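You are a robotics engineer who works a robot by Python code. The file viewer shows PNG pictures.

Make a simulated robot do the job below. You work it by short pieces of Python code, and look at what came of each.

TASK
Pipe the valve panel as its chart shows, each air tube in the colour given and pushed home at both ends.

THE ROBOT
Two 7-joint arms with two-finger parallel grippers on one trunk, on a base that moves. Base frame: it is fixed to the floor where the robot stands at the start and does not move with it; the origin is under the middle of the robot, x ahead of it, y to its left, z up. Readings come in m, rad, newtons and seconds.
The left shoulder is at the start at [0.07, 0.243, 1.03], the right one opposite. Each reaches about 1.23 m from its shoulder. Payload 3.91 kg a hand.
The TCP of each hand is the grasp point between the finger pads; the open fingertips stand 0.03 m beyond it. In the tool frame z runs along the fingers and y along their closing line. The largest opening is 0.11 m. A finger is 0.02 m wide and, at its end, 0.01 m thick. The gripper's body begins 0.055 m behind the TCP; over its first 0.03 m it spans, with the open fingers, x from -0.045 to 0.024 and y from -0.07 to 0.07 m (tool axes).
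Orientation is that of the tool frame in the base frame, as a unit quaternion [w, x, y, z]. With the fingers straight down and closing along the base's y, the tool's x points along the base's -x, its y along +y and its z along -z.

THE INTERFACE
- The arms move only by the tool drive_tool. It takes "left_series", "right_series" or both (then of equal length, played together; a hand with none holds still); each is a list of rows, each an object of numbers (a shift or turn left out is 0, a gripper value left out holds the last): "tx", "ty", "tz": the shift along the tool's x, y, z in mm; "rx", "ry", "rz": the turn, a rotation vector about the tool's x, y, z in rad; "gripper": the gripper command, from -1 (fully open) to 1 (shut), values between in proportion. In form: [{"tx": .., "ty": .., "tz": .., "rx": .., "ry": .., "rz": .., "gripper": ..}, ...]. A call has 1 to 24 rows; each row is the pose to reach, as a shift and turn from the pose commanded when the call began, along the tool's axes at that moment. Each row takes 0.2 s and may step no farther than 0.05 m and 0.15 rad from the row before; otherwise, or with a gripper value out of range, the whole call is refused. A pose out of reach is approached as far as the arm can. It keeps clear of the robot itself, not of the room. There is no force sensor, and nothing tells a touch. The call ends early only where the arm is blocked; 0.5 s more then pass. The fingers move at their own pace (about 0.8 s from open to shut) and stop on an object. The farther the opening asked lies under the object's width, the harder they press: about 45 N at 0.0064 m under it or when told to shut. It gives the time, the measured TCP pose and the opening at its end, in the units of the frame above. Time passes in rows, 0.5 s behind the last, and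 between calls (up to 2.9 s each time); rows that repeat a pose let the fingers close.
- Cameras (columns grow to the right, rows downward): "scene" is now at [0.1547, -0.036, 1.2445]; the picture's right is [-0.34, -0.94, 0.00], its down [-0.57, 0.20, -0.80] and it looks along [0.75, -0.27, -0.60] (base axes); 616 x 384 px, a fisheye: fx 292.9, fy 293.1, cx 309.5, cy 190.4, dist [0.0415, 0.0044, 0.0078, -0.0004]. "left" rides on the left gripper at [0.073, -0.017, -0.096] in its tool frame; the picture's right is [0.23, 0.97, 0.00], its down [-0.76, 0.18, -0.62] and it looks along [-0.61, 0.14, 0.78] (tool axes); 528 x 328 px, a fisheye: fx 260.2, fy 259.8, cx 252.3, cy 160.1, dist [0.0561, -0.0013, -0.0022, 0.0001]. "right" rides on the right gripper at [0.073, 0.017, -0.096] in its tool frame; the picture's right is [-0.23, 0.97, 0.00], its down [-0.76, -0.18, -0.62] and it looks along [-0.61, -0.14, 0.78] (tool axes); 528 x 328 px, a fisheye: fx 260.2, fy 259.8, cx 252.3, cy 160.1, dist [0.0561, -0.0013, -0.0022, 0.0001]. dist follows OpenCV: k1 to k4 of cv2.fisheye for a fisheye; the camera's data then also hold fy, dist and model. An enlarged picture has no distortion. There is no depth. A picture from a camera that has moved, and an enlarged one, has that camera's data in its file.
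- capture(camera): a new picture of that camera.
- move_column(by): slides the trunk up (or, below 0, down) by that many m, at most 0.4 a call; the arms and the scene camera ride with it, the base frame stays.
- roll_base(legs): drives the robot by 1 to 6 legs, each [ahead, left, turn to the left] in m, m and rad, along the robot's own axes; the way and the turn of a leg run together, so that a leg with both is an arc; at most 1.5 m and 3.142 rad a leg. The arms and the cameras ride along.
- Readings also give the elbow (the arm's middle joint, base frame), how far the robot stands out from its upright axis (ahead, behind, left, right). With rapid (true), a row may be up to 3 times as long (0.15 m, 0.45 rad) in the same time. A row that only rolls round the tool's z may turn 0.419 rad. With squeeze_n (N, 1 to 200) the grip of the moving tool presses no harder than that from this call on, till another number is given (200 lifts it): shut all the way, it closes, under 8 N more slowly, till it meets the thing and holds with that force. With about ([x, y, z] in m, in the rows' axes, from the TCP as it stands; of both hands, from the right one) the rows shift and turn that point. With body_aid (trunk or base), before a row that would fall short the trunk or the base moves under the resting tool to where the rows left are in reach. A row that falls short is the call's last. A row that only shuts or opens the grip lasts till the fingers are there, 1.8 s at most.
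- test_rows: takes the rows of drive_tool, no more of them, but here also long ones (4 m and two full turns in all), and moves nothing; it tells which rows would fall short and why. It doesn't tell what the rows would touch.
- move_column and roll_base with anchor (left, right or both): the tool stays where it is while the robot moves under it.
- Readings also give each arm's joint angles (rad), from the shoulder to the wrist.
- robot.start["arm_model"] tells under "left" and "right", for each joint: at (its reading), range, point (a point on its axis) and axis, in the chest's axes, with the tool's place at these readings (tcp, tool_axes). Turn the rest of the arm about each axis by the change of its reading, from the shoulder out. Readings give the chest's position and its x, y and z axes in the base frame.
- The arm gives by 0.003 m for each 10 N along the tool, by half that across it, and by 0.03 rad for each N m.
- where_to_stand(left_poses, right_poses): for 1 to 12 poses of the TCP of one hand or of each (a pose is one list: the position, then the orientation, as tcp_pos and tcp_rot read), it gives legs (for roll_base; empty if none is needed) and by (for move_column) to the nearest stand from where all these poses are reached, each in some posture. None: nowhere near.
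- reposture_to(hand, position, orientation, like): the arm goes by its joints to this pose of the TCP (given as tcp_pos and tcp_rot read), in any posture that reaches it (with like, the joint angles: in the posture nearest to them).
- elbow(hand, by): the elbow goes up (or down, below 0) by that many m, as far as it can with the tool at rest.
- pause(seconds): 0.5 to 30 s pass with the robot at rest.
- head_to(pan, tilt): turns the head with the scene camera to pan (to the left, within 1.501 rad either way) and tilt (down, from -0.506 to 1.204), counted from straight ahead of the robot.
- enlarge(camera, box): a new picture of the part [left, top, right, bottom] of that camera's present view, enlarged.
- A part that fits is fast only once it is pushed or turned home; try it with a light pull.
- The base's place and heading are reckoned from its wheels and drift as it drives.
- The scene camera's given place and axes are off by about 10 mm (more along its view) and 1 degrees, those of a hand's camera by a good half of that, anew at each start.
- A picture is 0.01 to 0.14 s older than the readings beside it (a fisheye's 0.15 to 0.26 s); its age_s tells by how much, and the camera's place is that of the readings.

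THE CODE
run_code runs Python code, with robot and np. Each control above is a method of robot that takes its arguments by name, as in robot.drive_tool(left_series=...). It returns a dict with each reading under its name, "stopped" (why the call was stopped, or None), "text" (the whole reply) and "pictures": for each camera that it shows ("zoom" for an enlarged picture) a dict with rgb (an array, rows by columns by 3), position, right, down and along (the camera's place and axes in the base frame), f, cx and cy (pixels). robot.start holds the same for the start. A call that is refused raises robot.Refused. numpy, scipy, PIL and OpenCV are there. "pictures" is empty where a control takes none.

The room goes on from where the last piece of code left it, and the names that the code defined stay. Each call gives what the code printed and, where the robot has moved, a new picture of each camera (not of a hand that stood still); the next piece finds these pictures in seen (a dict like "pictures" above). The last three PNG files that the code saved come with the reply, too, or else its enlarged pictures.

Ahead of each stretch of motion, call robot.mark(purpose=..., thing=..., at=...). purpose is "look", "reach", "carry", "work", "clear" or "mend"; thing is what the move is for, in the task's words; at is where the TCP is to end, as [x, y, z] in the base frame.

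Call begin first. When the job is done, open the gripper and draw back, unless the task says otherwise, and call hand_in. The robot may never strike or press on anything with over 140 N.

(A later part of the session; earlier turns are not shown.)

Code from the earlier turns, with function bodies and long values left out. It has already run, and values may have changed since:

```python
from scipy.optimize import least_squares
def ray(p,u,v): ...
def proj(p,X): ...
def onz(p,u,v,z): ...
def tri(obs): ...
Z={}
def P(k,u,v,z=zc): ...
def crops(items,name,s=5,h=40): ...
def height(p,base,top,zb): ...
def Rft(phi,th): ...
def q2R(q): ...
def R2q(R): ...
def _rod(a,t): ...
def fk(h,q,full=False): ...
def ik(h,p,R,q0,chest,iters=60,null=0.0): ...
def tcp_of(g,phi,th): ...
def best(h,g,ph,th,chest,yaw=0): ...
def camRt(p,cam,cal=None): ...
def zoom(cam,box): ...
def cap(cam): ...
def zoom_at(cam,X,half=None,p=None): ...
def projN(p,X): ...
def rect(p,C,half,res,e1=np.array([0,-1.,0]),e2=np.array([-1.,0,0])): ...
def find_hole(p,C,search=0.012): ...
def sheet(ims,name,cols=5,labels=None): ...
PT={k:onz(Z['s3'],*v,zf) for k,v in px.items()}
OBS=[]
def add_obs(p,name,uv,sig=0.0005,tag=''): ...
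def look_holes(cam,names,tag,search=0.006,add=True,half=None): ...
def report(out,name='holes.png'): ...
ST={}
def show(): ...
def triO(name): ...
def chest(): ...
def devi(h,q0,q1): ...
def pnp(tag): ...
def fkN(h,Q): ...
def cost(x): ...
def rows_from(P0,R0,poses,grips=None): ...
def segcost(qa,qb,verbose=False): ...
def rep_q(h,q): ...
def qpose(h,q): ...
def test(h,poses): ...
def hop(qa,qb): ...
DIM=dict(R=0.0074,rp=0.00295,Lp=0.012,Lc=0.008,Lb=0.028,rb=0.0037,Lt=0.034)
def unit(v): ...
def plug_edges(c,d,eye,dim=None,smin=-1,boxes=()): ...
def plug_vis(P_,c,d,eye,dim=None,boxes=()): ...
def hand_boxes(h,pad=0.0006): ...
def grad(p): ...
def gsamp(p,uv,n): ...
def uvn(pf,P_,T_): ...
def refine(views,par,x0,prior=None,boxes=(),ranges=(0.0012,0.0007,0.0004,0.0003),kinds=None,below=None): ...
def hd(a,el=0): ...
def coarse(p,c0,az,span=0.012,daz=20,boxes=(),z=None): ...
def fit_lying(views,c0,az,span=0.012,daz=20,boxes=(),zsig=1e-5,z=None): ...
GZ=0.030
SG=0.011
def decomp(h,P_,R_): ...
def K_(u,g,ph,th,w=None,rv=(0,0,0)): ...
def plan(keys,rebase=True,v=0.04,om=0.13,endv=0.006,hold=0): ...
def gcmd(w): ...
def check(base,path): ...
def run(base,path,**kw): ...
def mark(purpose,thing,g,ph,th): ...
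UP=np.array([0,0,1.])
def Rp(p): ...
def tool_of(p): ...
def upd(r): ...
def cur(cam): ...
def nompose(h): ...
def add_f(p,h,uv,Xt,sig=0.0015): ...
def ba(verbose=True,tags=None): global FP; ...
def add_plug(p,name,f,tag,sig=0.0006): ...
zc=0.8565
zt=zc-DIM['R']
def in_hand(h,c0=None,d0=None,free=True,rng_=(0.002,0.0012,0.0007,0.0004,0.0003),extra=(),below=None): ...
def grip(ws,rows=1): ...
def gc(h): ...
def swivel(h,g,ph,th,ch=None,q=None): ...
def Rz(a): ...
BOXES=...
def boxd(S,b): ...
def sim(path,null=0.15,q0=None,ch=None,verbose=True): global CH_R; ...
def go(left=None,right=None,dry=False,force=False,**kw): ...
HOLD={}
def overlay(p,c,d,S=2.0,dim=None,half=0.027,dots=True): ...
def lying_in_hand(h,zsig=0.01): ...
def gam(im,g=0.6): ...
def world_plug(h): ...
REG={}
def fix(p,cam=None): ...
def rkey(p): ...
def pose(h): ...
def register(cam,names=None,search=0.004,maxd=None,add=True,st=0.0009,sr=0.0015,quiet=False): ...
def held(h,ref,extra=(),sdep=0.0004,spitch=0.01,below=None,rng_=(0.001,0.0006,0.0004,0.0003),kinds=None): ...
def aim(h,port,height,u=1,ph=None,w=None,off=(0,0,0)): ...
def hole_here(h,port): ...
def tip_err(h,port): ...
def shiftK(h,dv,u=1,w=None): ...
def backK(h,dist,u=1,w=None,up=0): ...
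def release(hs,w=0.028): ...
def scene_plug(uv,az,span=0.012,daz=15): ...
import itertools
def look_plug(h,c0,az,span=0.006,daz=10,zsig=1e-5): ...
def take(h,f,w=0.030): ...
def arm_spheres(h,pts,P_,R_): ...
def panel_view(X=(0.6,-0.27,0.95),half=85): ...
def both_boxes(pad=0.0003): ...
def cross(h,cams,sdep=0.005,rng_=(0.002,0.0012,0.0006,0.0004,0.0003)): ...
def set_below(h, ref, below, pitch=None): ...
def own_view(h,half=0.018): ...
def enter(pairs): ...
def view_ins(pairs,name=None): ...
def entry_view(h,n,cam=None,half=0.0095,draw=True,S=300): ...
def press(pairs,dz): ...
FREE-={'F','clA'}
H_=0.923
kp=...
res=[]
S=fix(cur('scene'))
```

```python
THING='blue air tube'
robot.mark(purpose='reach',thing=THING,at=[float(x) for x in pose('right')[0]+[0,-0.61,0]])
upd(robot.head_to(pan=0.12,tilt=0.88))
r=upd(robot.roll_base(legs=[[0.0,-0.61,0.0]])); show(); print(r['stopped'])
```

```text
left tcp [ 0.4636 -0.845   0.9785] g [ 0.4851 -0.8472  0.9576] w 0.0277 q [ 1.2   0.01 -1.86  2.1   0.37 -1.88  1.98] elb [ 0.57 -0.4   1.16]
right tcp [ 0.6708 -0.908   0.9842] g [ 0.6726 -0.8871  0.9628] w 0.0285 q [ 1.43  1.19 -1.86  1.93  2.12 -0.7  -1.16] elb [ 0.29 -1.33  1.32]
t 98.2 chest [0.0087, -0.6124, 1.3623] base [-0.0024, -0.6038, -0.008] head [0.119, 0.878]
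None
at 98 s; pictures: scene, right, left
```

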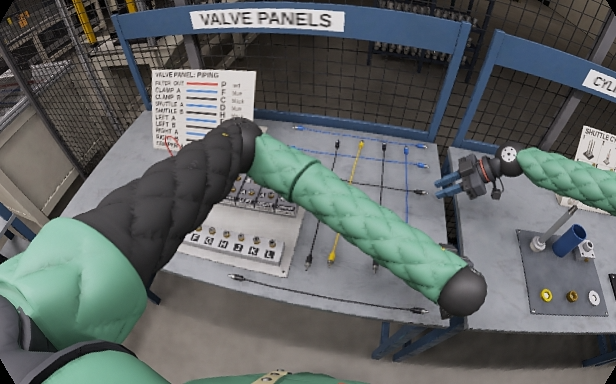

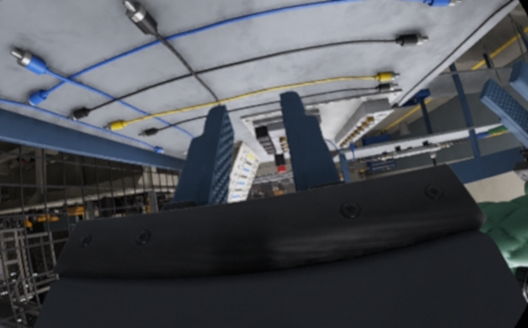

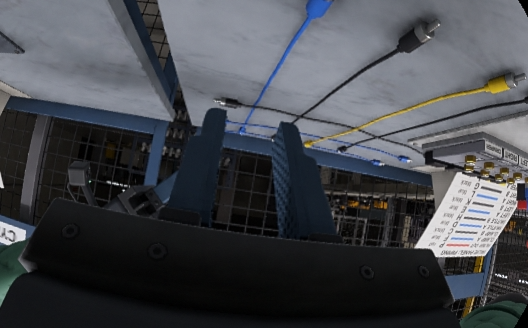

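```python
OBS_OLD=list(OBS); OBS.clear()
def reworld(search=0.016):
    REG.clear(); o=look_holes('scene',sorted(FREE),'',search,add=False); o={n:f for n,f in o.items() if f['ok'] and f['rms']<0.00014 and f['score']>0.9}
    A=np.array([PT[n][:2] for n in o]); B=np.array([f['X'][:2] for f in o.values()]); c=A.mean(0)
    def T(x,P_): return (P_-c)@np.array([[np.cos(x[2]),np.sin(x[2])],[-np.sin(x[2]),np.cos(x[2])]])+c+x[:2]
    s=least_squares(lambda x:(T(x,A)-B).ravel(),np.zeros(3),loss='soft_l1',f_scale=0.0003,x_scale=0.001)
    print('reworld',list(o),(s.x*1000).round(2),'res',(np.linalg.norm(s.fun.reshape(-1,2),axis=1)*1000).round(2))
    if np.median(np.linalg.norm(s.fun.reshape(-1,2),axis=1))>0.0007: raise RuntimeError('poor fit')
    for n in PT: PT[n]=np.r_[T(s.x,PT[n][:2]),PT[n][2]]
    for k,(c_,R_,h_) in list(BOXES.items()): BOXES[k]=(np.r_[T(s.x,c_[:2]),c_[2]],Rz(np.rad2deg(s.x[2]))@R_,h_)
reworld(); register('scene',add=False)
S=cur('scene')
bL=scene_plug((300,128),85); bR=scene_plug((420,147),-95)
im=zoom('scene',[360,100,462,202]); im2=zoom('scene',[250,85,352,187])
pf=fix(im)
sheet(bL['ims']+bR['ims'],'w0.png'); sheet([im2['rgb'],im['rgb']],'w.png')
```

```text
reworld ['G', 'H', 'J', 'K', 'L', 'leA', 'riA'] [-0.67 -1.5  -2.18] res [0.05 0.06 0.04 0.09 0.14 0.11 0.17]
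 reg scene 7 [ 0.1  0.1 -0.2 -0.2 -0.1  0. ] sd [0.56 0.65 0.65] res 0.8
 plug [ 1.0177 -0.4456  0.8565] 92.5 med 0.66
 plug [ 0.9701 -0.9333  0.8565] -102.5 med 0.71
at 98 s; pictures: w0.png, w.png
```

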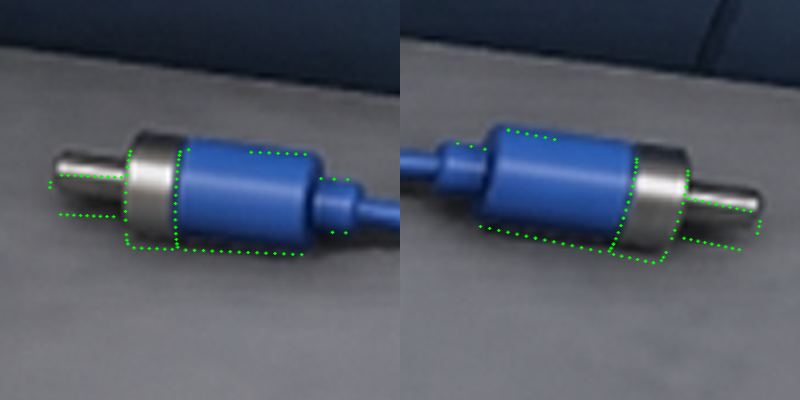

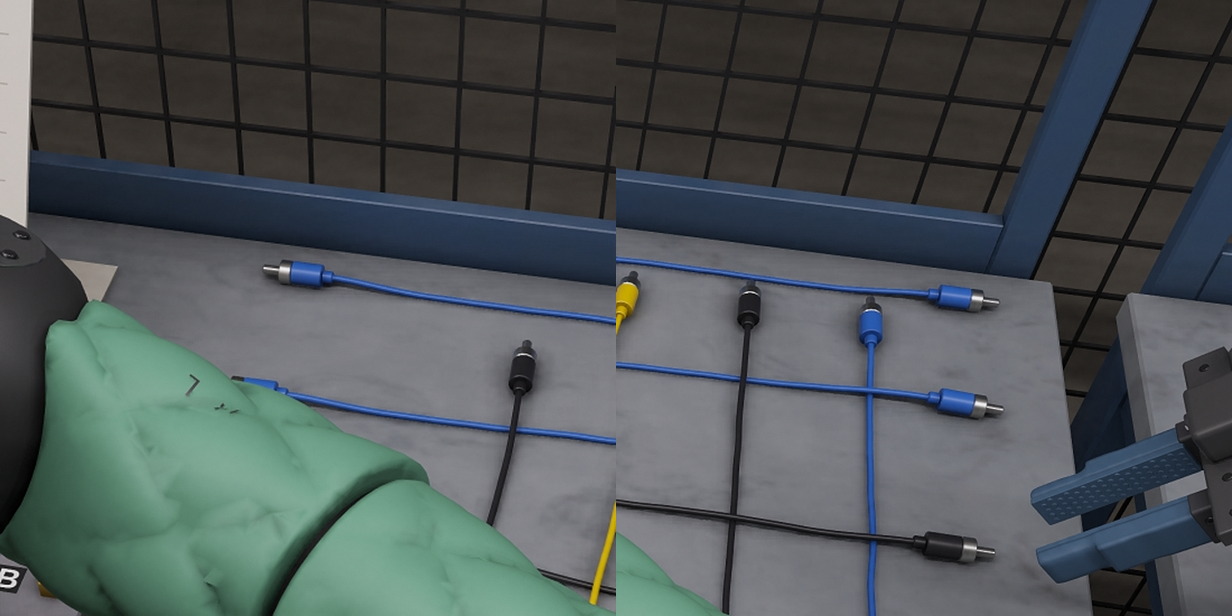

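```python
print('edge',onz(fix(im2),30,212,zt),onz(fix(im2),616,288,zt),onz(fix(im),416,280,zt),onz(fix(im),435,283,zt))
print('rail top',height(fix(im),(384,276),(387,226),zt),height(fix(im2),(300,248),(300,196),zt), tri([(fix(Z['a']),364,127),(fix(im),387,226)]))
def two_pt(p,tip,boot):
    a=onz(fix(p),*tip,zc); b=onz(fix(p),*boot,zc); d=unit(a-b); c=(a+b)/2+d*(DIM['Lt']-DIM['Lp'])/2
    return dict(c=c,d=d,az=np.rad2deg(np.arctan2(d[1],d[0])),g=c-SG*d,L=np.linalg.norm(a-b))
bL=two_pt(im2,(263,269),(334,277)); bR=two_pt(im,(999-616,303),(930-616,294)); print(bL,bR)
```

```text
edge [ 1.0754 -0.2648  0.8492] [ 1.0363 -0.6642  0.8492] [ 1.0084 -0.9763  0.8492] [ 1.0065 -0.9888  0.8492]
Traceback (most recent call last):
  File "code75", line 3, in <module>
    print('rail top',height(fix(im),(384,276),(387,226),zt),height(fix(im2),(300,248),(300,196),zt), tri([(fix(Z['a']),364,127),(fix(im),387,226)]))
                                                                                                           ~~~^^^^^^^^
  File "code52", line 8, in fix
    cam=cam or p['cam']; R,t=camRt(p,cam); key=(cam,tuple(np.round(p['position'],4)),tuple(np.round(p['along'],4)))
               ~^^^^^^^
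KeyError: 'cam'
at 98 s; pictures: none, as the robot has not moved
```

```python
print('rail top',height(fix(im),(384,276),(387,226),zt),height(fix(im2),(300,248),(300,196),zt), tri([(fix(Z['a'],'scene'),364,127),(fix(im),387,226)]))
def two_pt(p,tip,boot):
    a=onz(fix(p),*tip,zc); b=onz(fix(p),*boot,zc); d=unit(a-b); c=(a+b)/2+d*(DIM['Lt']-DIM['Lp'])/2
    return dict(c=c,d=d,az=np.rad2deg(np.arctan2(d[1],d[0])),g=c-SG*d,L=np.linalg.norm(a-b))
bL=two_pt(im2,(263,269),(334,277)); bR=two_pt(im,(999-616,303),(930-616,294)); print(bL,bR)
print('board',tri([(fix(Z['w'],'scene'),443,177),(fix(cur('scene')),456,52)]))
```

```text
rail top (array([ 1.0103, -0.9548,  0.8492]), np.float64(0.889184869312448)) (array([ 1.0559, -0.4539,  0.8492]), np.float64(0.890542049146006)) (array([ 1.0178, -0.9454,  0.8879]), [0.0011641080512844728, 0.0011641080512841])
{'c': array([ 1.0213, -0.4468,  0.8565]), 'd': array([0.0687, 0.9976, 0.    ]), 'az': np.float64(86.06324459305733), 'g': array([ 1.0205, -0.4578,  0.8565]), 'L': np.float64(0.047219821732176384)} {'c': array([ 0.974 , -0.9346,  0.8565]), 'd': array([-0.0951, -0.9955,  0.    ]), 'az': np.float64(-95.45664926546345), 'g': array([ 0.975 , -0.9237,  0.8565]), 'L': np.float64(0.0456249383372609)}
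board (array([ 1.0383, -0.9622,  1.2105]), [0.0018483479477472016, 0.0018483479477472045])
at 98 s; pictures: none, as the robot has not moved
```

```python
BOXES['back rail']=(np.array([1.082,-0.338,0.87]),Rz(-5.4),np.array([0.015,0.65,0.02]))
BOXES['back board']=(np.array([1.085,-0.338,1.28]),Rz(-5.4),np.array([0.018,0.65,0.075]))
BOXES['post R']=(np.array([1.027,-0.968,1.1]),Rz(-5.4),np.array([0.018,0.016,0.27]))
BOXES['next bench']=(np.array([0.60,-1.70,0.50]),Rz(-5.4),np.array([0.35,0.55,0.50]))
BOXES['next frame']=(np.array([0.955,-1.70,1.1]),Rz(-5.4),np.array([0.03,0.66,0.27]))
fw=np.array([-0.9956,0.094,0])
KL=[K_(0.5,[0.74,-0.56,1.02],125,0,0.03),K_(0.85,bL['g']+0.02*fw+[0,0,0.09],bL['az'],42),K_(1,bL['g']+0.004*fw+[0,0,0.04],bL['az'],45,0.028)]
KR=[K_(0.5,[0.80,-0.93,1.0],-95,0,0.03),K_(0.85,bR['g']+0.02*fw+[0,0,0.09],bR['az'],42),K_(1,bR['g']+0.004*fw+[0,0,0.04],bR['az'],45,0.028)]
b_,p_=plan(dict(left=[K_(1,bL['g'],bL['az'],45)],right=[K_(1,bR['g'],bR['az'],45)]))
b2,p2=plan(dict(left=KL,right=KR)); full={h:p2[h]+p_[h][-1:] for h in p2}; print(sim(full)[1]); print(check(b2,full))
```

```text
sim 24 {'l margin': (0.175, 0), 'l bench': (0.037, 23), 'l back board': (0.042, 18), 'l back rail': (0.009, 23), 'r bench': (0.037, 23), 'r back board': (0.048, 18), 'r back rail': (0.01, 23), 'arms': (0.047, 22)}
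{'left': array([ 1.2764, -0.0388, -1.8773,  0.4294,  1.0166, -1.5694, -1.0045]), 'right': array([ 1.3193,  0.2702, -1.8799,  0.7858,  1.0463, -1.6483, -0.831 ])}
(True, 'every row is in reach')
at 98 s; pictures: scene
```

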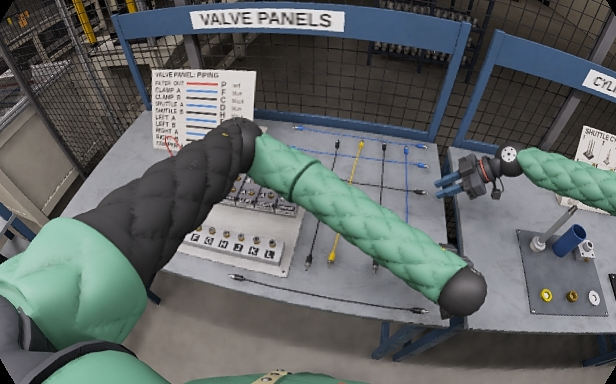

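```python
mark('reach',THING,bR['g'],bR['az'],45)
go(left=KL,right=KR,hold=1); show()
fl=look_plug('left',bL['c'],bL['az'],span=0.007,daz=7.5); fr=look_plug('right',bR['c'],bR['az'],span=0.007,daz=7.5)
sheet(fl['ims']+fr['ims'],'w.png')
```

```text
sim 24 {'l margin': (0.175, 0), 'l back board': (0.042, 18), 'l back rail': (0.043, 23), 'r back board': (0.048, 18), 'r back rail': (0.044, 22), 'arms': (0.047, 22)}
  left rows 24 err mm [-1.   1.6 -0.2] mrad [ 1.  2. -0.] w 0.0286 q [ 1.44  0.05 -2.12  0.72  1.28 -1.59 -0.85]
  right rows 24 err mm [-1.1 -1.6 -0.6] mrad [-3.  0.  0.] w 0.0278 q [ 1.51  0.31 -2.16  0.98  1.3  -1.6  -0.72]
left tcp [ 1.0141 -0.477   0.9175] g [ 1.0155 -0.4558  0.8963] w 0.0286 q [ 1.44  0.05 -2.12  0.72  1.28 -1.59 -0.85] elb [ 0.6  -0.37  1.27]
right tcp [ 0.9719 -0.9037  0.9171] g [ 0.9699 -0.9249  0.8959] w 0.0278 q [ 1.51  0.31 -2.16  0.98  1.3  -1.6  -0.72] elb [ 0.59 -0.99  1.31]
t 104.1 chest [0.0166, -0.6045, 1.3609] base [-0.0024, -0.6035, -0.006] head [0.119, 0.878]
  left sees plug [ 1.0224 -0.4444  0.8565] 84.4 med 0.43 [76]
  right sees plug [ 0.9734 -0.9347  0.8565] -95.8 med 0.38 [75]
at 104 s; pictures: scene, right, left, w.png
```

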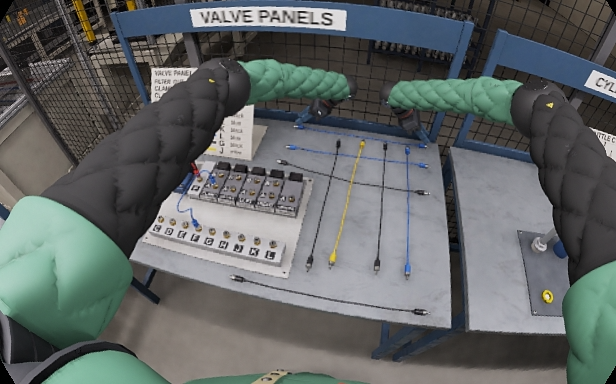

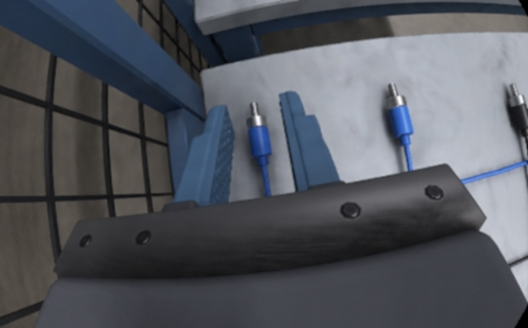

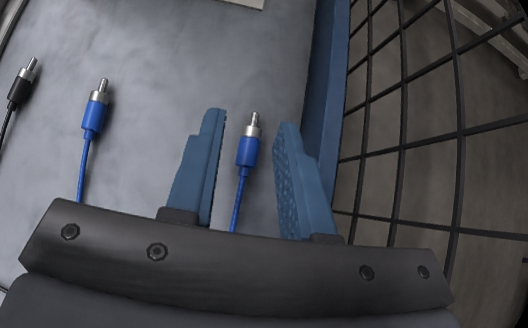

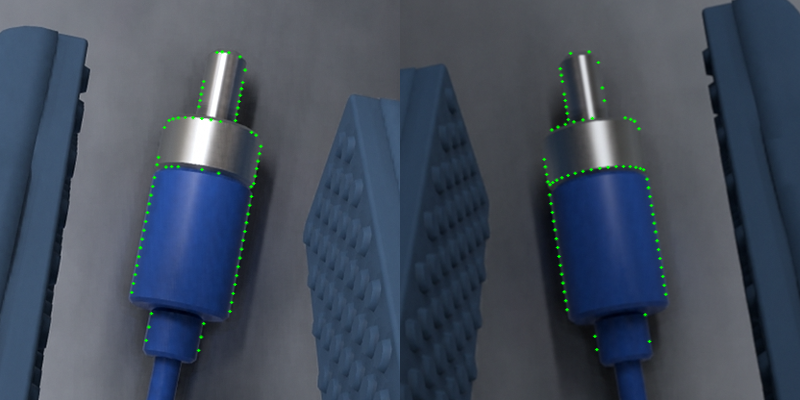

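```python
L=fix(cur('left')); Rr=fix(cur('right'))
print('rail L',[(fl['c']-onz(L,*uv,zt))@fw for uv in[(303,120),(308,80)]],[(fl['c']-onz(L,*uv,0.89))@fw for uv in[(324,130),(330,60)]],'R',(fr['c']-onz(Rr,203,100,zt))@fw)
sheet([zoom('left',[270,60,370,160])['rgb'],zoom('right',[150,80,250,180])['rgb']],'w0.png')
reworld(0.006); register('scene',add=False)
# store where the other tubes' plugs lie, while the view is free
S=cur('scene'); zA=zoom('scene',[270,110,372,212]); zB=zoom('scene',[340,120,442,222]); zC=zoom('scene',[290,215,420,345]); zD=zoom('scene',[200,220,302,322])
sheet([zA['rgb'],zB['rgb'],zC['rgb'],zD['rgb']],'w.png',2)
```

```text
rail L [np.float64(0.038283819167773535), np.float64(0.03787500494734053)] [np.float64(0.03975982097266719), np.float64(0.038651438530309695)] R 0.04001628170861267
reworld ['C', 'D', 'E', 'G', 'H', 'J', 'K', 'L', 'clB', 'crA', 'leA', 'leB', 'riA', 'riB', 'shA', 'shB'] [ 0.05  1.52 -0.26] res [0.16 0.18 0.18 0.03 0.05 0.05 0.11 0.11 0.12 0.11 0.02 0.07 0.13 0.1  0.08 0.02]
 reg scene 16 [-0.   0.3 -0.3 -0.1 -0.1 -0.3] sd [0.44 0.49 0.48] res 1.7
at 104 s; pictures: w0.png, w.png
```

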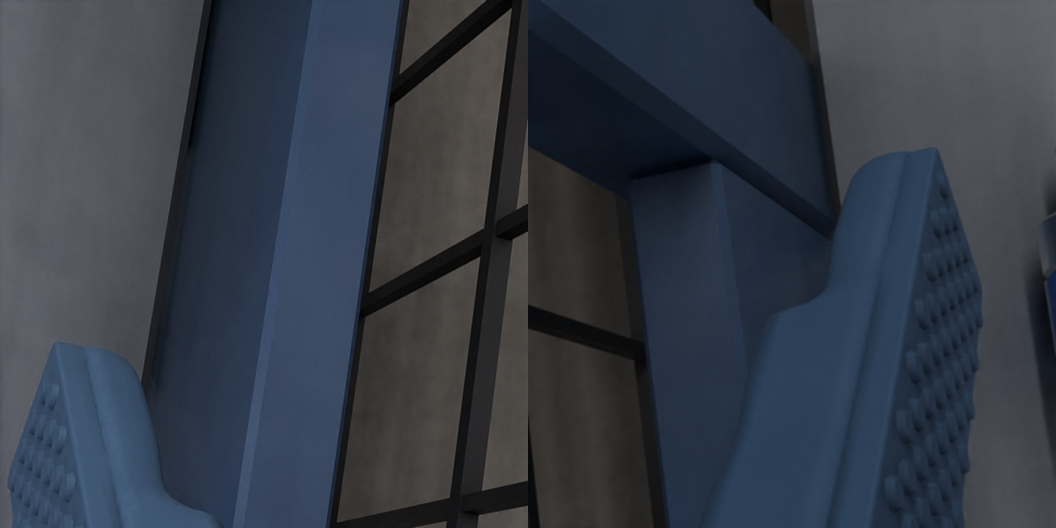

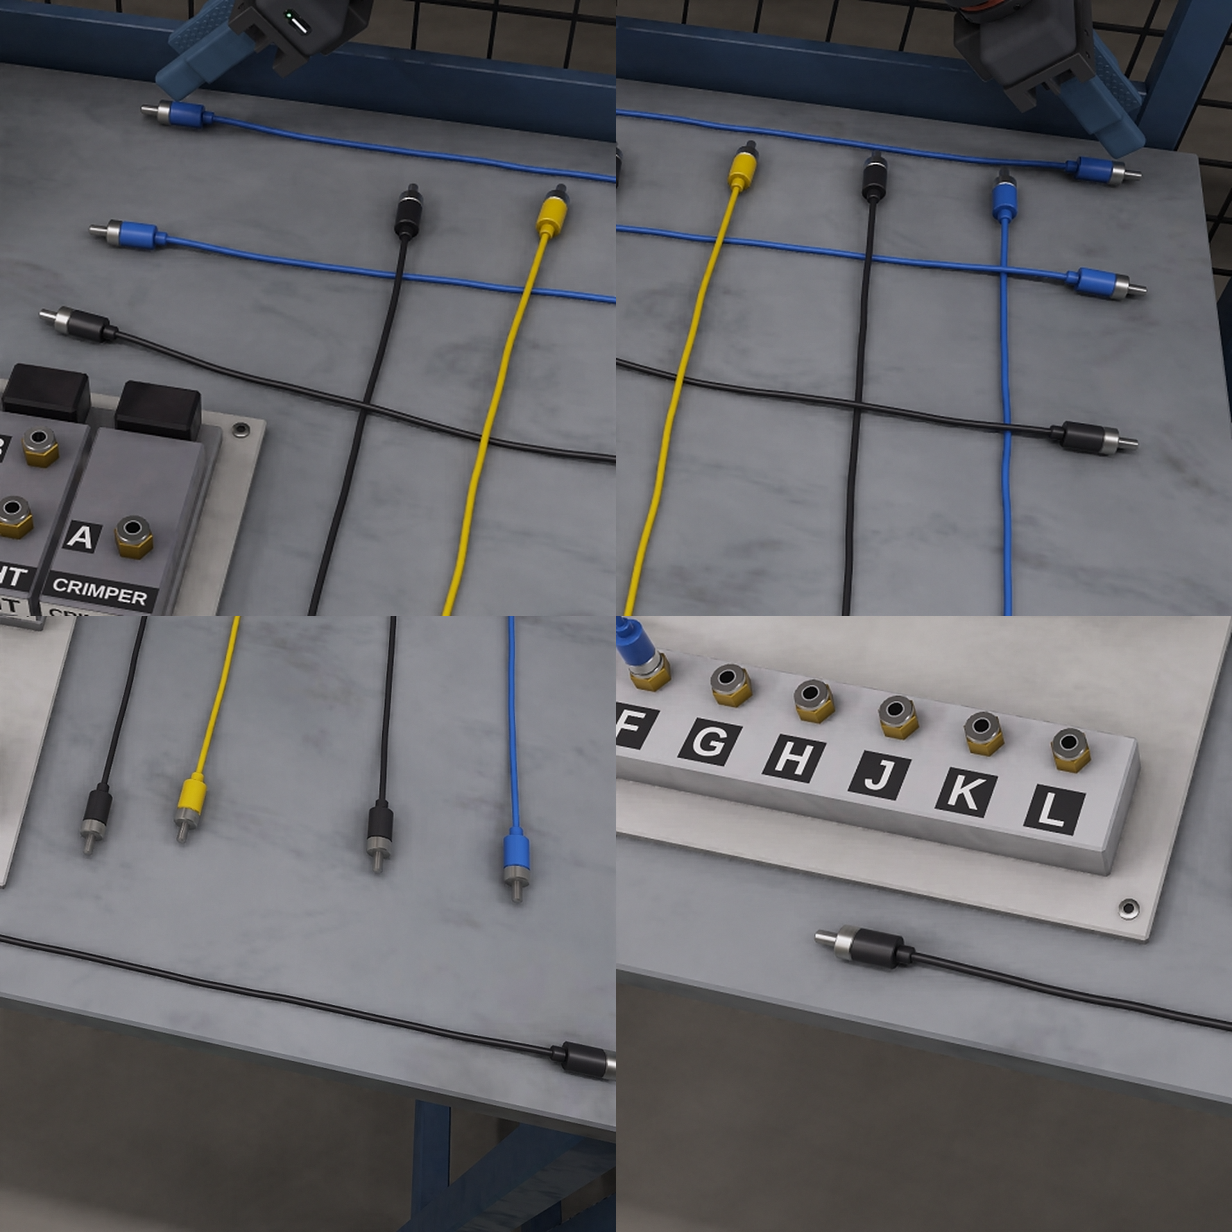

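```python
LY={'back1L':two_pt(zA,(90,229),(166,240)),'acrossL':two_pt(zA,(40,313),(118,335)),'black1R':two_pt(zA,(412,187),(404,237)),'yellowR':two_pt(zA,(562,187),(546,237)),
'black2R':two_pt(zB,(261,154),(257,203)),'blueRR':two_pt(zB,(388,169),(388,220)),'back1R':two_pt(zB,(531,292),(450,276)),'acrossR':two_pt(zB,(523,446),(436,431)),
'black1L':two_pt(zC,(86,235),(105,167)),'yellowL':two_pt(zC,(180,222),(198,158)),'black2L':two_pt(zC,(376,253),(381,185)),'blueRL':two_pt(zC,(516,284),(516,212)),'blackFL':two_pt(zD,(199,321),(298,341))}
for k,v in LY.items(): print(k,v['c'],round(v['az'],1),round(v['L'],4))
PT_LY={k:PT[k].copy() for k in('C','L')}
def near_az(h,az):
    ph0=decomp(h,*pose(h))[1]; return az+360*round((ph0-az)/360)
def lying_in_hand(h):
    P0,R0=pose(h); dt=np.array([0.7071,0,0.7071]); c0=P0+R0@(np.array([0,0,GZ])+SG*dt); d0=R0@dt
    z=zoom_at(h,c0-0.008*d0,half=48,p=cur(h)); az=np.rad2deg(np.arctan2(d0[1],d0[0]))
    f=fit_lying([z],c0,az,span=0.0045,daz=5,boxes=hand_boxes(h),zsig=1e-5,z=c0[2]+0.0004)
    fs=refine([z],lambda x:(x[:3],hd(x[3]),None),f['x'],boxes=hand_boxes(h))
    f['ct']=R0.T@(f['c']-P0); f['dt']=R0.T@f['d']; f['z']=z; n=np.array([-0.7071,0,0.7071])
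    f['off']=np.array([(f['ct']-[0,0,GZ])@dt-SG,f['ct'][1],(f['ct']-[0,0,GZ])@n])
    f['bsize']=(R0.T@(fs['c']-P0)-[0,0,GZ])@n; f['bplane']=c0[2]-zc
    print(' ',h,'lying: along/side/below',(f['off']*1000).round(2),'below by size %.2f by plane %.2f'%(f['bsize']*1e3,f['bplane']*1e3),'med %.2f'%f['med']); return f
def take2(fs,w=0.030,off=(0,0,0),force=False):
    h=list(fs)[-1]; mark('reach',THING,fs[h]['g'],fs[h]['az'],45)
    go(**{h:[K_(0.45,f['g']+np.array(off)+[0,0,0.017],near_az(h,f['az']),45,w),K_(1,f['g']+np.array(off)+[0,0,-0.0008],near_az(h,f['az']),45)] for h,f in fs.items()},v=0.014,endv=0.003,force=force)
    fo={h:lying_in_hand(h) for h in fs}
    if any(abs(f['off'][1])>0.0045 or abs(f['off'][0])>0.0035 or (f['bplane']+f['bsize'])/2>0.002 for f in fo.values()):
        sheet([f['ims'][0] for f in fo.values()],'w.png'); raise RuntimeError('plug not well placed')
    grip({h:0.0 for h in fs}); ims=[]
    for h in fs:
        if not 0.012<ST[h+'_gripper_width']<0.0155: raise RuntimeError('odd width')
        HOLD[h]=held(h,fo[h],sdep=0.0001); ims+=fo[h]['ims']+HOLD[h]['ims']
    return ims
ims=take2({'left':fl,'right':fr},w=0.026,off=0.001*fw,force=True); sheet(ims,'w.png',4)
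```

```text
back1L [ 0.9068 -0.4314  0.8565] 84.5 0.0464
acrossL [ 0.8323 -0.4156  0.8565] 75.3 0.0484
black1R [ 0.9555 -0.607   0.8565] -3.1 0.0451
yellowR [ 0.965  -0.6955  0.8565] -11.8 0.0468
black2R [ 0.963  -0.7769  0.8565] -6.0 0.0471
blueRR [ 0.957  -0.8568  0.8565] -5.8 0.0481
back1R [ 0.8706 -0.9195  0.8565] -100.1 0.047
acrossR [ 0.7492 -0.8966  0.8565] -96.7 0.0466
black1L [ 0.4708 -0.5554  0.8565] 171.9 0.0467
yellowL [ 0.4847 -0.6121  0.8565] 169.3 0.0451
black2L [ 0.4786 -0.73    0.8565] 174.2 0.0453
blueRL [ 0.4693 -0.8118  0.8565] 174.0 0.0465
blackFL [ 0.4148 -0.3681  0.8565] 85.2 0.0479
  sim 6 {'l bench': (0.036, 5), 'l back rail': (0.01, 5), 'r bench': (0.036, 5), 'r back rail': (0.01, 5), 'arms': (0.05, 5)}
  left rows 6 err mm [0.1 0.6 0.4] mrad [-0.  6. 10.] w 0.0255 q [ 1.38  0.01 -2.12  0.61  1.25 -1.54 -0.9 ]
  right rows 6 err mm [ 0.  -1.2  1.3] mrad [ 0.  4. -1.] w 0.0257 q [ 1.44  0.27 -2.15  0.88  1.28 -1.57 -0.74]
  left lying: along/side/below [-0.94  0.35 -0.4 ] below by size -0.93 by plane -0.43 med 0.38
  right lying: along/side/below [-3.04 -0.74 -0.41] below by size -2.45 by plane 0.55 med 0.92
  left width 0.0134
  right width 0.0136
left held: c [ 7.9  -0.08 37.32] below -0.41 pitch 45.1 yaw -0.0 med 0.74 [42]
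right held: c [ 6.36 -0.5  35.77] below -0.41 pitch 45.0 yaw 0.0 med 0.74 [34]
at 106 s; pictures: scene, right, left, w.png
```

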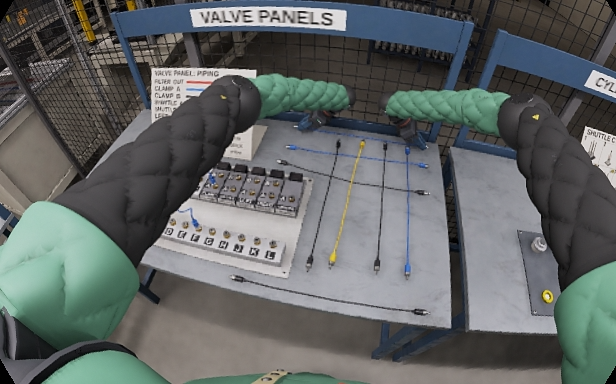

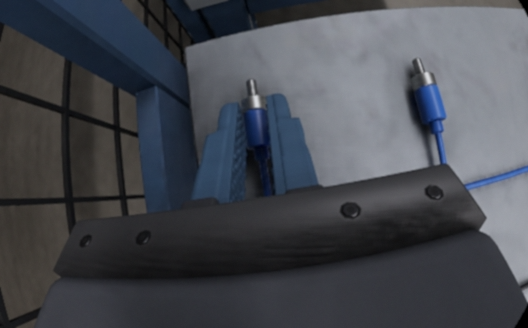

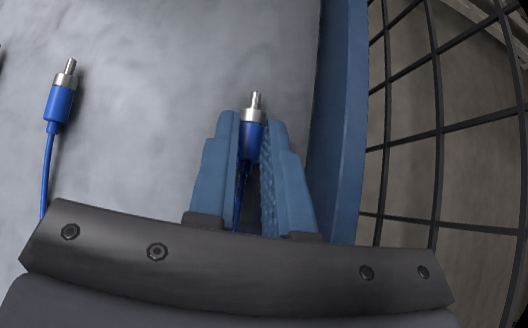

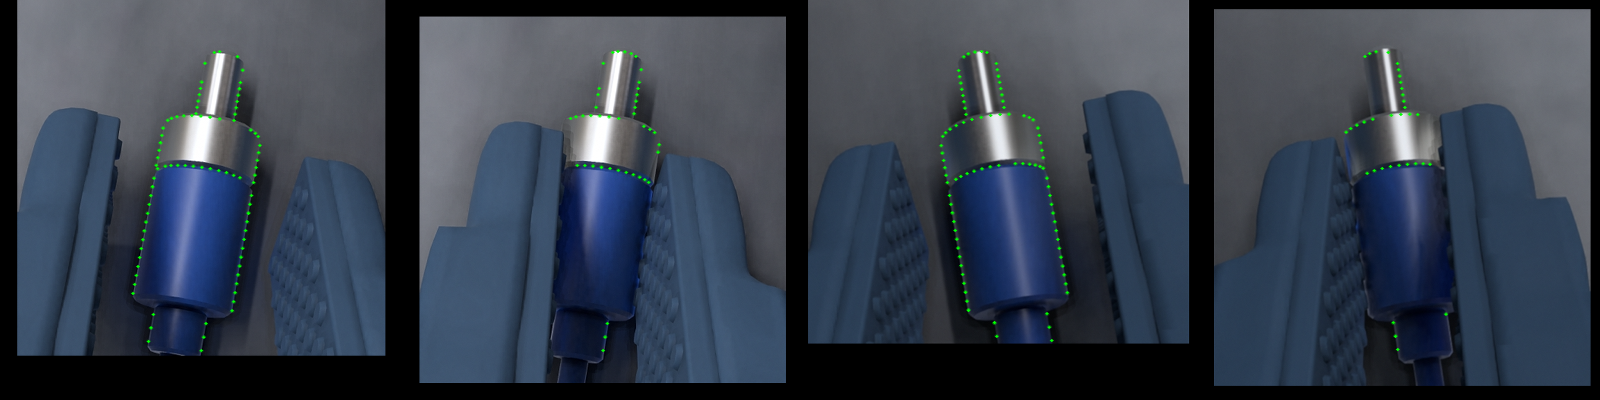

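```python
def hoverK(h,n,ph,height=0.0045,u=1): return aim(h,n,height,u,ph=ph)
gl,gr=gc('left'),gc('right')
eL=hoverK('left','D',174.6); eR=hoverK('right','shA',-90)
KL=[K_(0.08,gl+[-0.006,0,0.022],84.5,44),K_(0.2,[0.93,-0.475,0.97],90,28),K_(0.45,[0.70,-0.44,1.05],125,-5),K_(0.72,[0.56,-0.22,1.05],160,-25),K_(0.9,eL['g']+[0,0,0.035],174,-43),eL]
KR=[K_(0.08,gr+[-0.006,0.006,0.022],-95.8,44),K_(0.2,[0.90,-0.87,0.97],-95,25),K_(0.45,[0.80,-0.72,1.05],-90,-20),K_(0.72,[0.71,-0.46,1.06],-90,-40),K_(0.9,eR['g']+[0,0,0.035],-90,-45),eR]
def sepinfo(path): 
    s=[np.linalg.norm((a[0]+GZ*a[1][:,2])-(b[0]+GZ*b[1][:,2])) for a,b in zip(path['left'],path['right'])]; print('  sep',np.round(s[::3],2))
b_,p_=plan(dict(left=KL,right=KR),v=0.035,om=0.12); sepinfo(p_)
mark('carry',THING,eR['g'],eR['ph'],eR['th'])
go(left=KL,right=KR,v=0.035,om=0.12,endv=0.003,hold=1)
PAIRS=[('left','D'),('right','shA')]
for c_ in['scene','left','right']: register(c_,add=False)
for h,n in PAIRS: tip_err(h,n)
fa,i1=cross('left',['right']); fb,i2=cross('right',['left','scene'])
sheet(i1+i2,'w.png',5); sheet([panel_view()],'w1.png')
```

```text
sep [0.47 0.42 0.37 0.33 0.3  0.29 0.3  0.28 0.23 0.2 ]
  sim 31 {'l margin': (0.073, 23), 'l bench': (0.05, 0), 'l back rail': (0.021, 0), 'r bench': (0.049, 0), 'r back rail': (0.023, 0), 'r panel': (0.058, 30), 'r panel fittings': (0.044, 30), 'arms': (0.05, 0)}
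  left rows 31 err mm [-2.  -0.9 -5.3] mrad [ -2. -10.   1.] w 0.0134 q [ 1.26  1.58 -2.01  2.38  0.03 -0.74  1.48]
  right rows 31 err mm [ 1.8  1.3 -2.8] mrad [-5. -6.  2.] w 0.0136 q [ 1.26  0.25 -1.72  1.66  1.38 -0.6  -0.2 ]
 reg scene 11 [ 0.1  0.7 -0.1 -0.2  0.  -0.8] sd [0.47 0.58 0.54] res 1.3
 reg left ['C', 'E', 'G'] [-0.2 -0.5  0.7 -1.9 -0.1 -1.2] sd [0.14 0.21 0.21] res 0.8
 reg right ['E', 'H', 'clB', 'shB', 'leA'] [-1.5  0.9  1.4 -0.1  0.5  2.2] sd [0.09 0.08 0.11] res 1.2
  left D tip-hole: side -1.93 back 1.62 up 0.09
  right shA tip-hole: side -0.17 back -2.05 up 2.97
left held: c [ 7.78 -0.11 37.55] below -0.16 pitch 45.4 yaw -0.0 med 0.57 [49, 50]
right held: c [ 7.19  0.13 34.9 ] below -1.62 pitch 45.1 yaw 0.0 med 0.88 [39, 57, 0]
at 115 s; pictures: scene, right, left, w.png, w1.png
```

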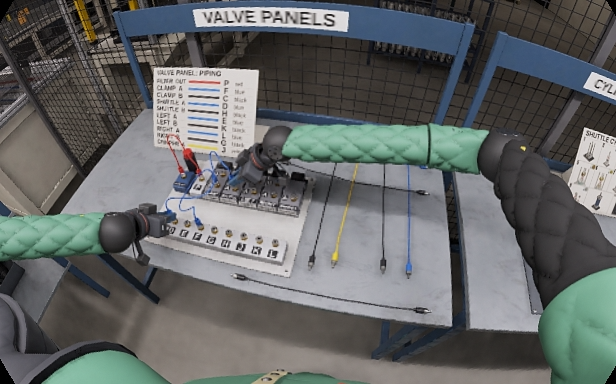

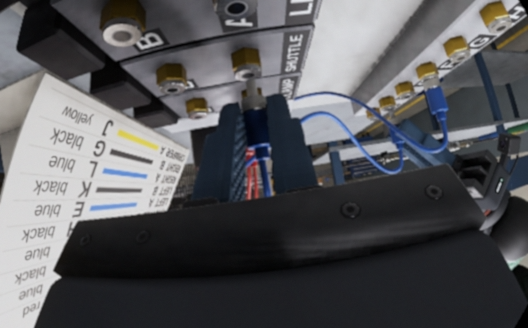

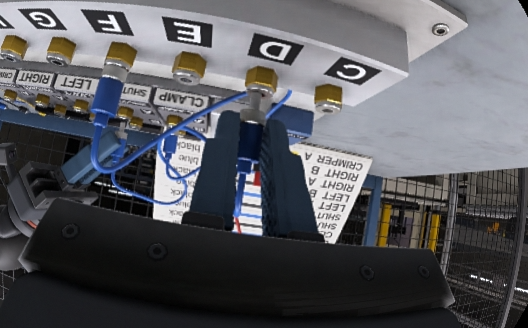

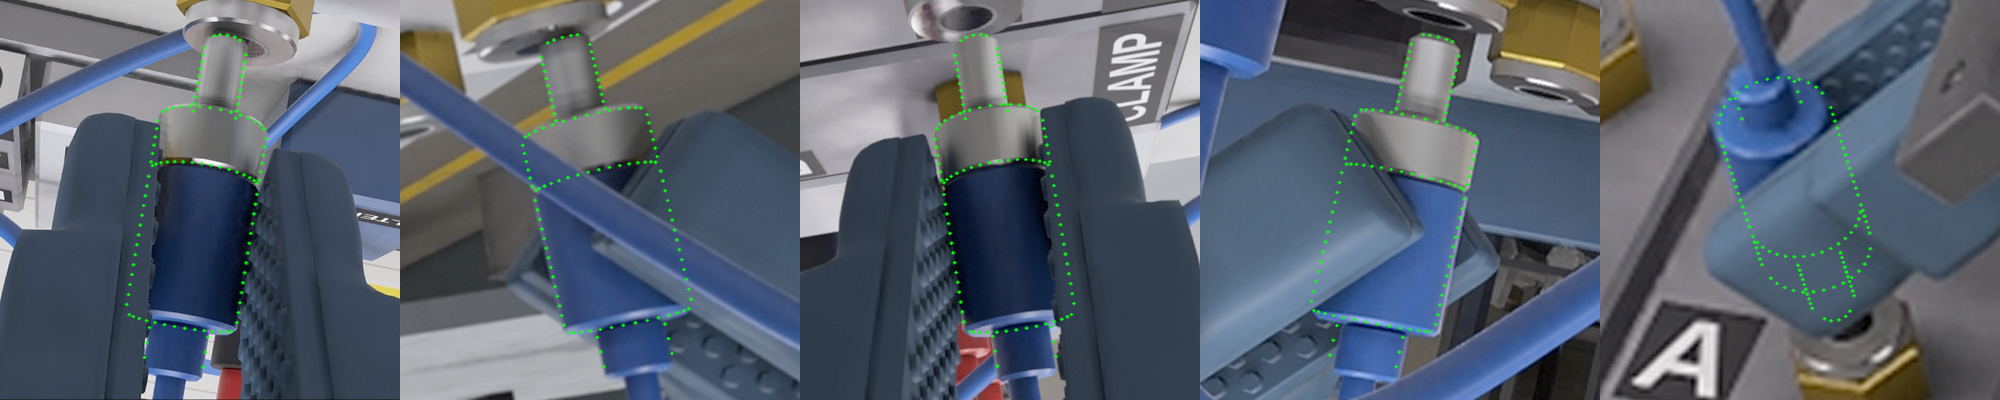

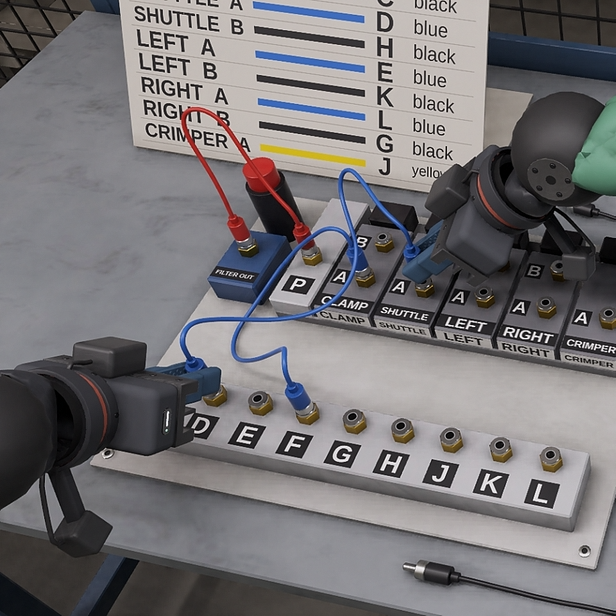

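```python
HOLD['left']=fa; HOLD['right']=fb
for h,n in PAIRS: tip_err(h,n)
def centre(pairs,height=0.002,**kw):
    k={h:[aim(h,n,height)] for h,n in pairs}; h=pairs[-1][0]
    mark('carry',THING,k[h][-1]['g'],k[h][-1]['ph'],k[h][-1]['th'])
    go(**k,v=0.004,endv=0.002,hold=1,**kw); E={}
    for h,n in pairs: register(h,add=False,quiet=True); E[h]=tip_err(h,n)
    return E
g_=gc('left')
k={'left':[K_(0.4,decomp('left',*pose('left'))[0]+[0,0,0.002],174.6,-44.6),aim('left','D',0.002)],'right':[aim('right','shA',0.002)]}
mark('carry',THING,k['right'][-1]['g'],-90,-45)
go(**k,v=0.003,endv=0.002,hold=1)
for h,n in PAIRS: register(h,add=False); tip_err(h,n)
sheet([entry_view(h,n,S=200) for h,n in PAIRS],'w.png')
```

```text
left D tip-hole: side -1.95 back 1.44 up 0.02
  right shA tip-hole: side 0.46 back -0.84 up 3.00
  sim 4 {'l margin': (0.144, 1), 'r panel': (0.055, 2), 'r panel fittings': (0.041, 2)}
  left rows 4 err mm [ 1.3 -0.5 -1.6] mrad [ 5. -0. -1.] w 0.0134 q [ 1.26  1.58 -2.    2.38  0.07 -0.74  1.45]
  right rows 4 err mm [ 1.6 -0.9 -0.6] mrad [ 4. -4. -1.] w 0.0136 q [ 1.26  0.25 -1.72  1.66  1.39 -0.59 -0.21]
 reg left ['C', 'E', 'G'] [-1.1  0.2  0.1 -2.7  0.3 -0.2] sd [0.14 0.2  0.21] res 0.6
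  left D tip-hole: side -0.37 back -0.15 up 0.44
 reg right 7 [-0.9 -0.6  0.1 -0.9  0.9  1.2] sd [0.09 0.07 0.1 ] res 2.2
  right shA tip-hole: side -0.60 back 1.29 up 1.38
at 117 s; pictures: scene, w.png
```

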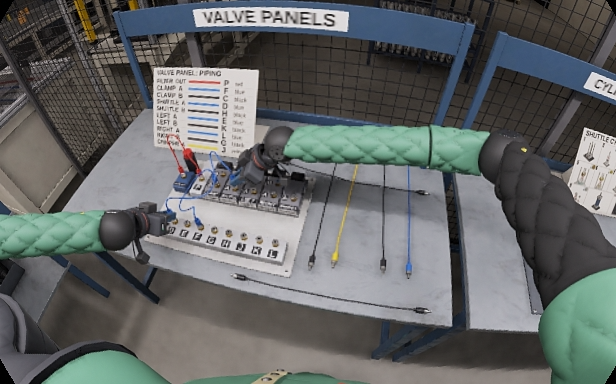

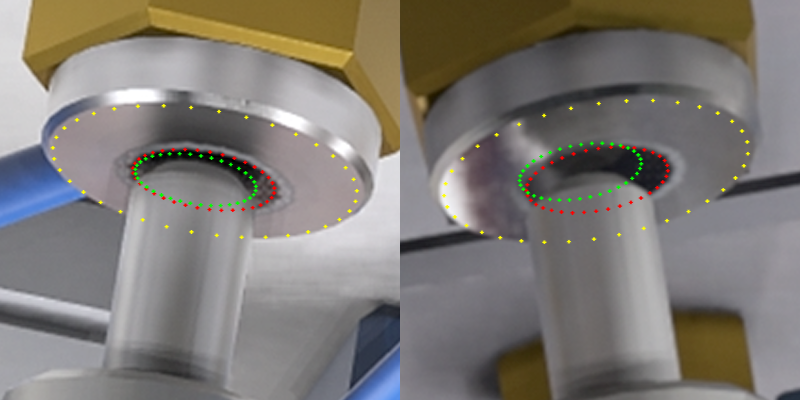

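```python
def sb(h):
    y=pose(h)[1][:,1]; return y,np.cross(UP,y)
def nudge(pairs,lat,dz,view=True):
    k={}
    for h,n in pairs:
        y,bk=sb(h); dl=(lat[h][0]*y+lat[h][1]*bk)/1000; k[h]=[shiftK(h,dl,0.35),shiftK(h,dl-[0,0,dz[h]/1000])]
    mark('work',THING,k[h][-1]['g'],k[h][-1]['ph'],k[h][-1]['th'])
    go(**k,rebase=False,v=0.0025,endv=0.0025,hold=1)
    E,ims=view_ins(pairs); sheet([entry_view(h,n,S=200) for h,n in pairs],'w.png'); return E
E=nudge(PAIRS,{'left':(0.3,0.1),'right':(0.35,-0.75)},{'left':6.0,'right':7.0})
```

```text
sim 6 {'l margin': (0.147, 0), 'r panel': (0.048, 4), 'r panel fittings': (0.034, 4)}
  left rows 6 err mm [ 0.4 -0.1  1.3] mrad [ 5. -6.  1.] w 0.0134 q [ 1.25  1.57 -2.    2.37  0.04 -0.74  1.47]
  right rows 6 err mm [ 0.1 -1.5  0. ] mrad [ 9. -1.  1.] w 0.0136 q [ 1.25  0.25 -1.73  1.64  1.39 -0.58 -0.22]
  left D tip-hole: side -0.03 back -0.15 up -3.14
  right shA tip-hole: side -0.01 back -0.21 up -3.82
at 118 s; pictures: scene, right, left, w.png
```

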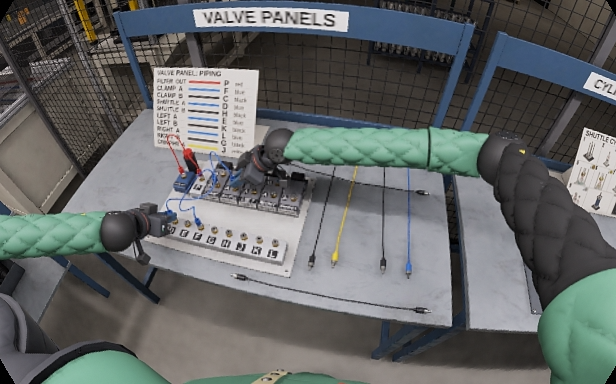

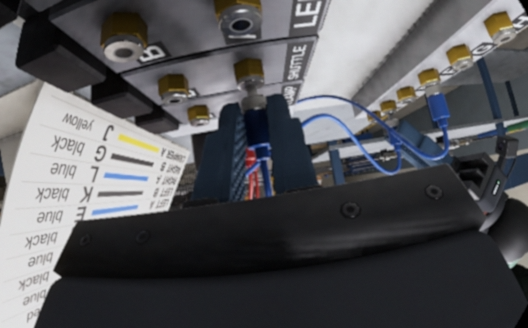

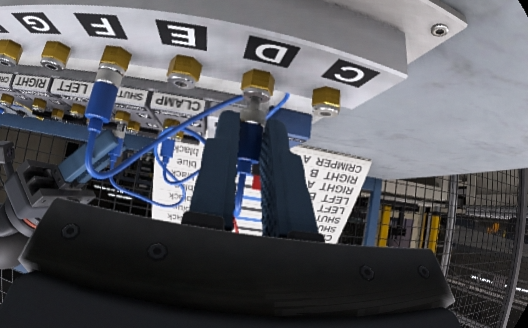

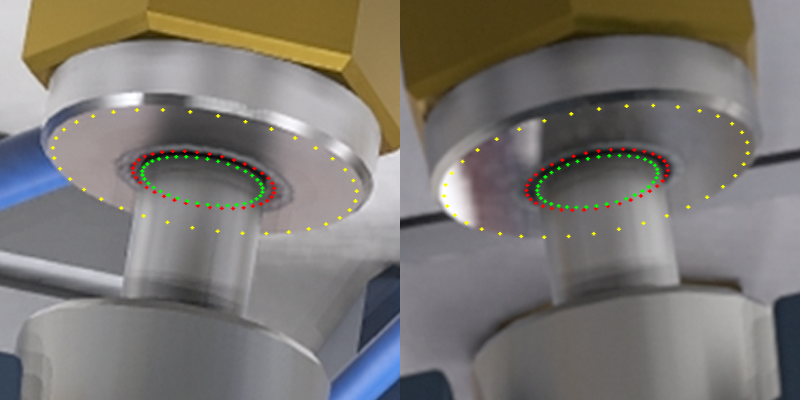

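```python
def home(pairs,E):
    dz={h:0.0120+E[h][2]+0.0052 for h,n in pairs}; extra={h:0. for h,n in pairs}
    E1,i1=press(pairs,dz)
    if any(e[2]>-0.0113 for e in E1.values()):
        sheet(i1,'w.png',4); raise RuntimeError('not flush')
    E2,i2=press(pairs,{h:-0.0097 for h,n in pairs}); sheet(i1+i2,'w.png',4)
    print('moved under pull, mm',{h:round((E2[h][2]-E1[h][2])*1000,2) for h,n in pairs}); return E1,E2
E1,E2=home(PAIRS,E)
```

```text
sim 7 {'l margin': (0.159, 0), 'r panel': (0.035, 6), 'r panel fittings': (0.021, 6)}
  left rows 7 err mm [-0.2  1.1  6.3] mrad [  1. -17.   0.] w 0.0134 q [ 1.23  1.56 -2.01  2.35 -0.01 -0.73  1.52]
  right rows 7 err mm [ 1.9 -1.4  6.2] mrad [21. -9. -3.] w 0.0136 q [ 1.23  0.25 -1.73  1.63  1.39 -0.56 -0.24]
  left D tip-hole: side -0.07 back -0.12 up -11.88
  right shA tip-hole: side 0.07 back -0.19 up -12.11
  sim 6 {'l margin': (0.172, 5), 'r panel': (0.036, 0), 'r panel fittings': (0.022, 0)}
  left rows 6 err mm [ 0.5  1.2 -3.3] mrad [-1.  6. -1.] w 0.0134 q [ 1.24  1.57 -2.    2.36  0.04 -0.74  1.48]
  right rows 6 err mm [ 1.3 -1.  -4.1] mrad [ 2. -3. -2.] w 0.0136 q [ 1.24  0.25 -1.73  1.64  1.38 -0.58 -0.22]
  left D tip-hole: side 0.02 back -0.02 up -11.80
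  right shA tip-hole: side -0.06 back -0.31 up -12.25
moved under pull, mm {'left': np.float64(0.08), 'right': np.float64(-0.13)}
at 121 s; pictures: scene, right, left, w.png
```

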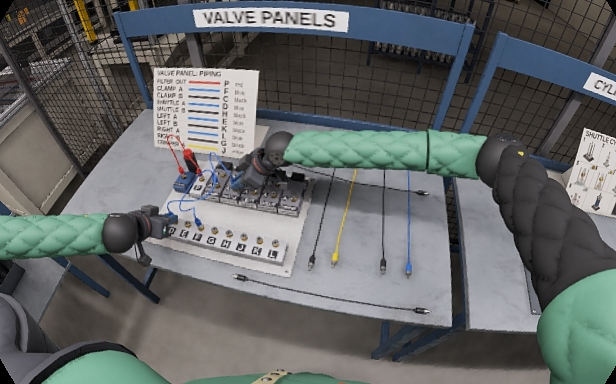

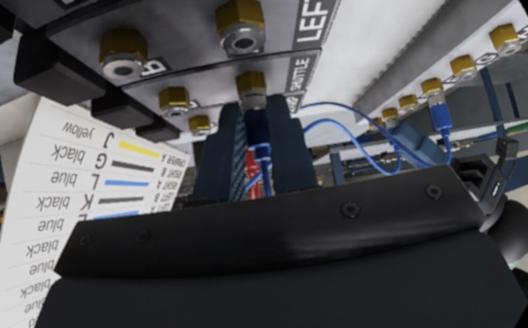

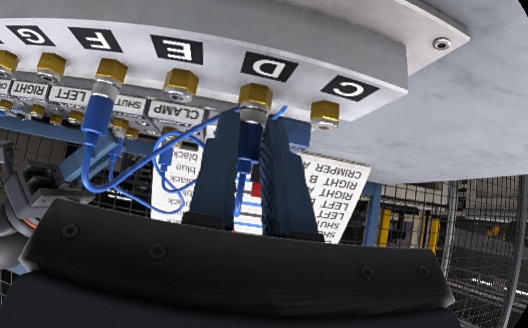

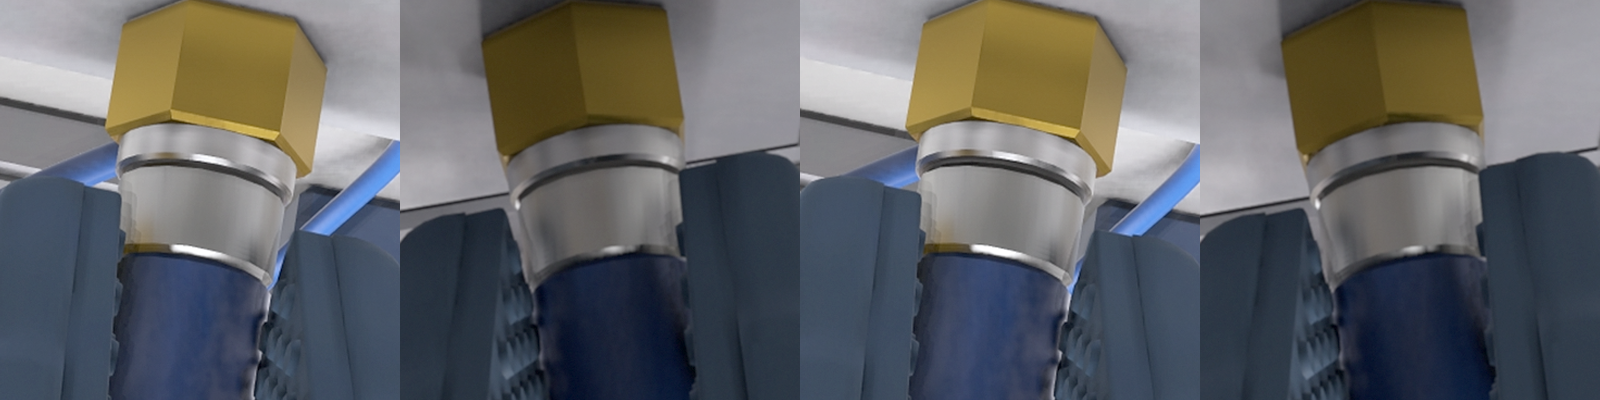

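```python
def let_go(pairs,w=0.028):
    global FREE
    release([h for h,n in pairs],w)
    go(**{h:[backK(h,0.05,up=0.01)] for h,n in pairs},rebase=False,v=0.025,endv=0.025)
    FREE-={n for h,n in pairs}
let_go(PAIRS)
THING='yellow air tube'
robot.mark(purpose='reach',thing=THING,at=[float(x) for x in pose('right')[0]+[-0.10,0,0]])
r=upd(robot.roll_base(legs=[[-0.10,0.0,0.0]])); show()
reworld(0.012); register('scene',add=False); print({k:(PT[k]-PT_LY[k]).round(4) for k in PT_LY})
sheet([panel_view()],'w.png')
```

```text
left width 0.0283
  right width 0.0276
  sim 4 {'l margin': (0.058, 3), 'r panel': (0.05, 0), 'r panel fittings': (0.036, 0)}
  left rows 4 err mm [-1.4  0.6 -0.2] mrad [-2. -1. -0.] w 0.0283 q [ 1.33  1.69 -2.04  2.47  0.13 -0.74  1.36]
  right rows 4 err mm [-0.6 -0.2  0.3] mrad [ 8. -2. -0.] w 0.0276 q [ 1.3   0.32 -1.71  1.74  1.42 -0.61 -0.21]
left tcp [ 0.3778 -0.1563  0.9818] g [ 0.3987 -0.1583  0.9604] w 0.0283 q [ 1.33  1.69 -2.04  2.46  0.13 -0.74  1.36] elb [-0.06  0.18  1.35]
right tcp [ 0.5733 -0.3629  0.9799] g [ 0.5734 -0.3415  0.9589] w 0.0276 q [ 1.3   0.32 -1.71  1.73  1.42 -0.61 -0.21] elb [ 0.47 -0.98  1.22]
t 125.6 chest [-0.0934, -0.5966, 1.3614] base [-0.1012, -0.605, -0.005] head [0.119, 0.878]
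reworld ['C', 'E', 'G', 'H', 'J', 'K', 'L', 'clB', 'riA'] [ 0.23 -0.05 -0.77] res [0.21 0.34 0.08 0.12 0.13 0.22 0.08 0.31 0.11]
 reg scene 9 [-0.1  0.4 -0.2 -0.4 -0.2 -0.2] sd [0.52 0.58 0.61] res 1.3
{'C': array([ 0.0004, -0.    ,  0.    ]), 'L': array([ 0.0001, -0.    ,  0.    ])}
at 126 s; pictures: scene, right, left, w.png
```

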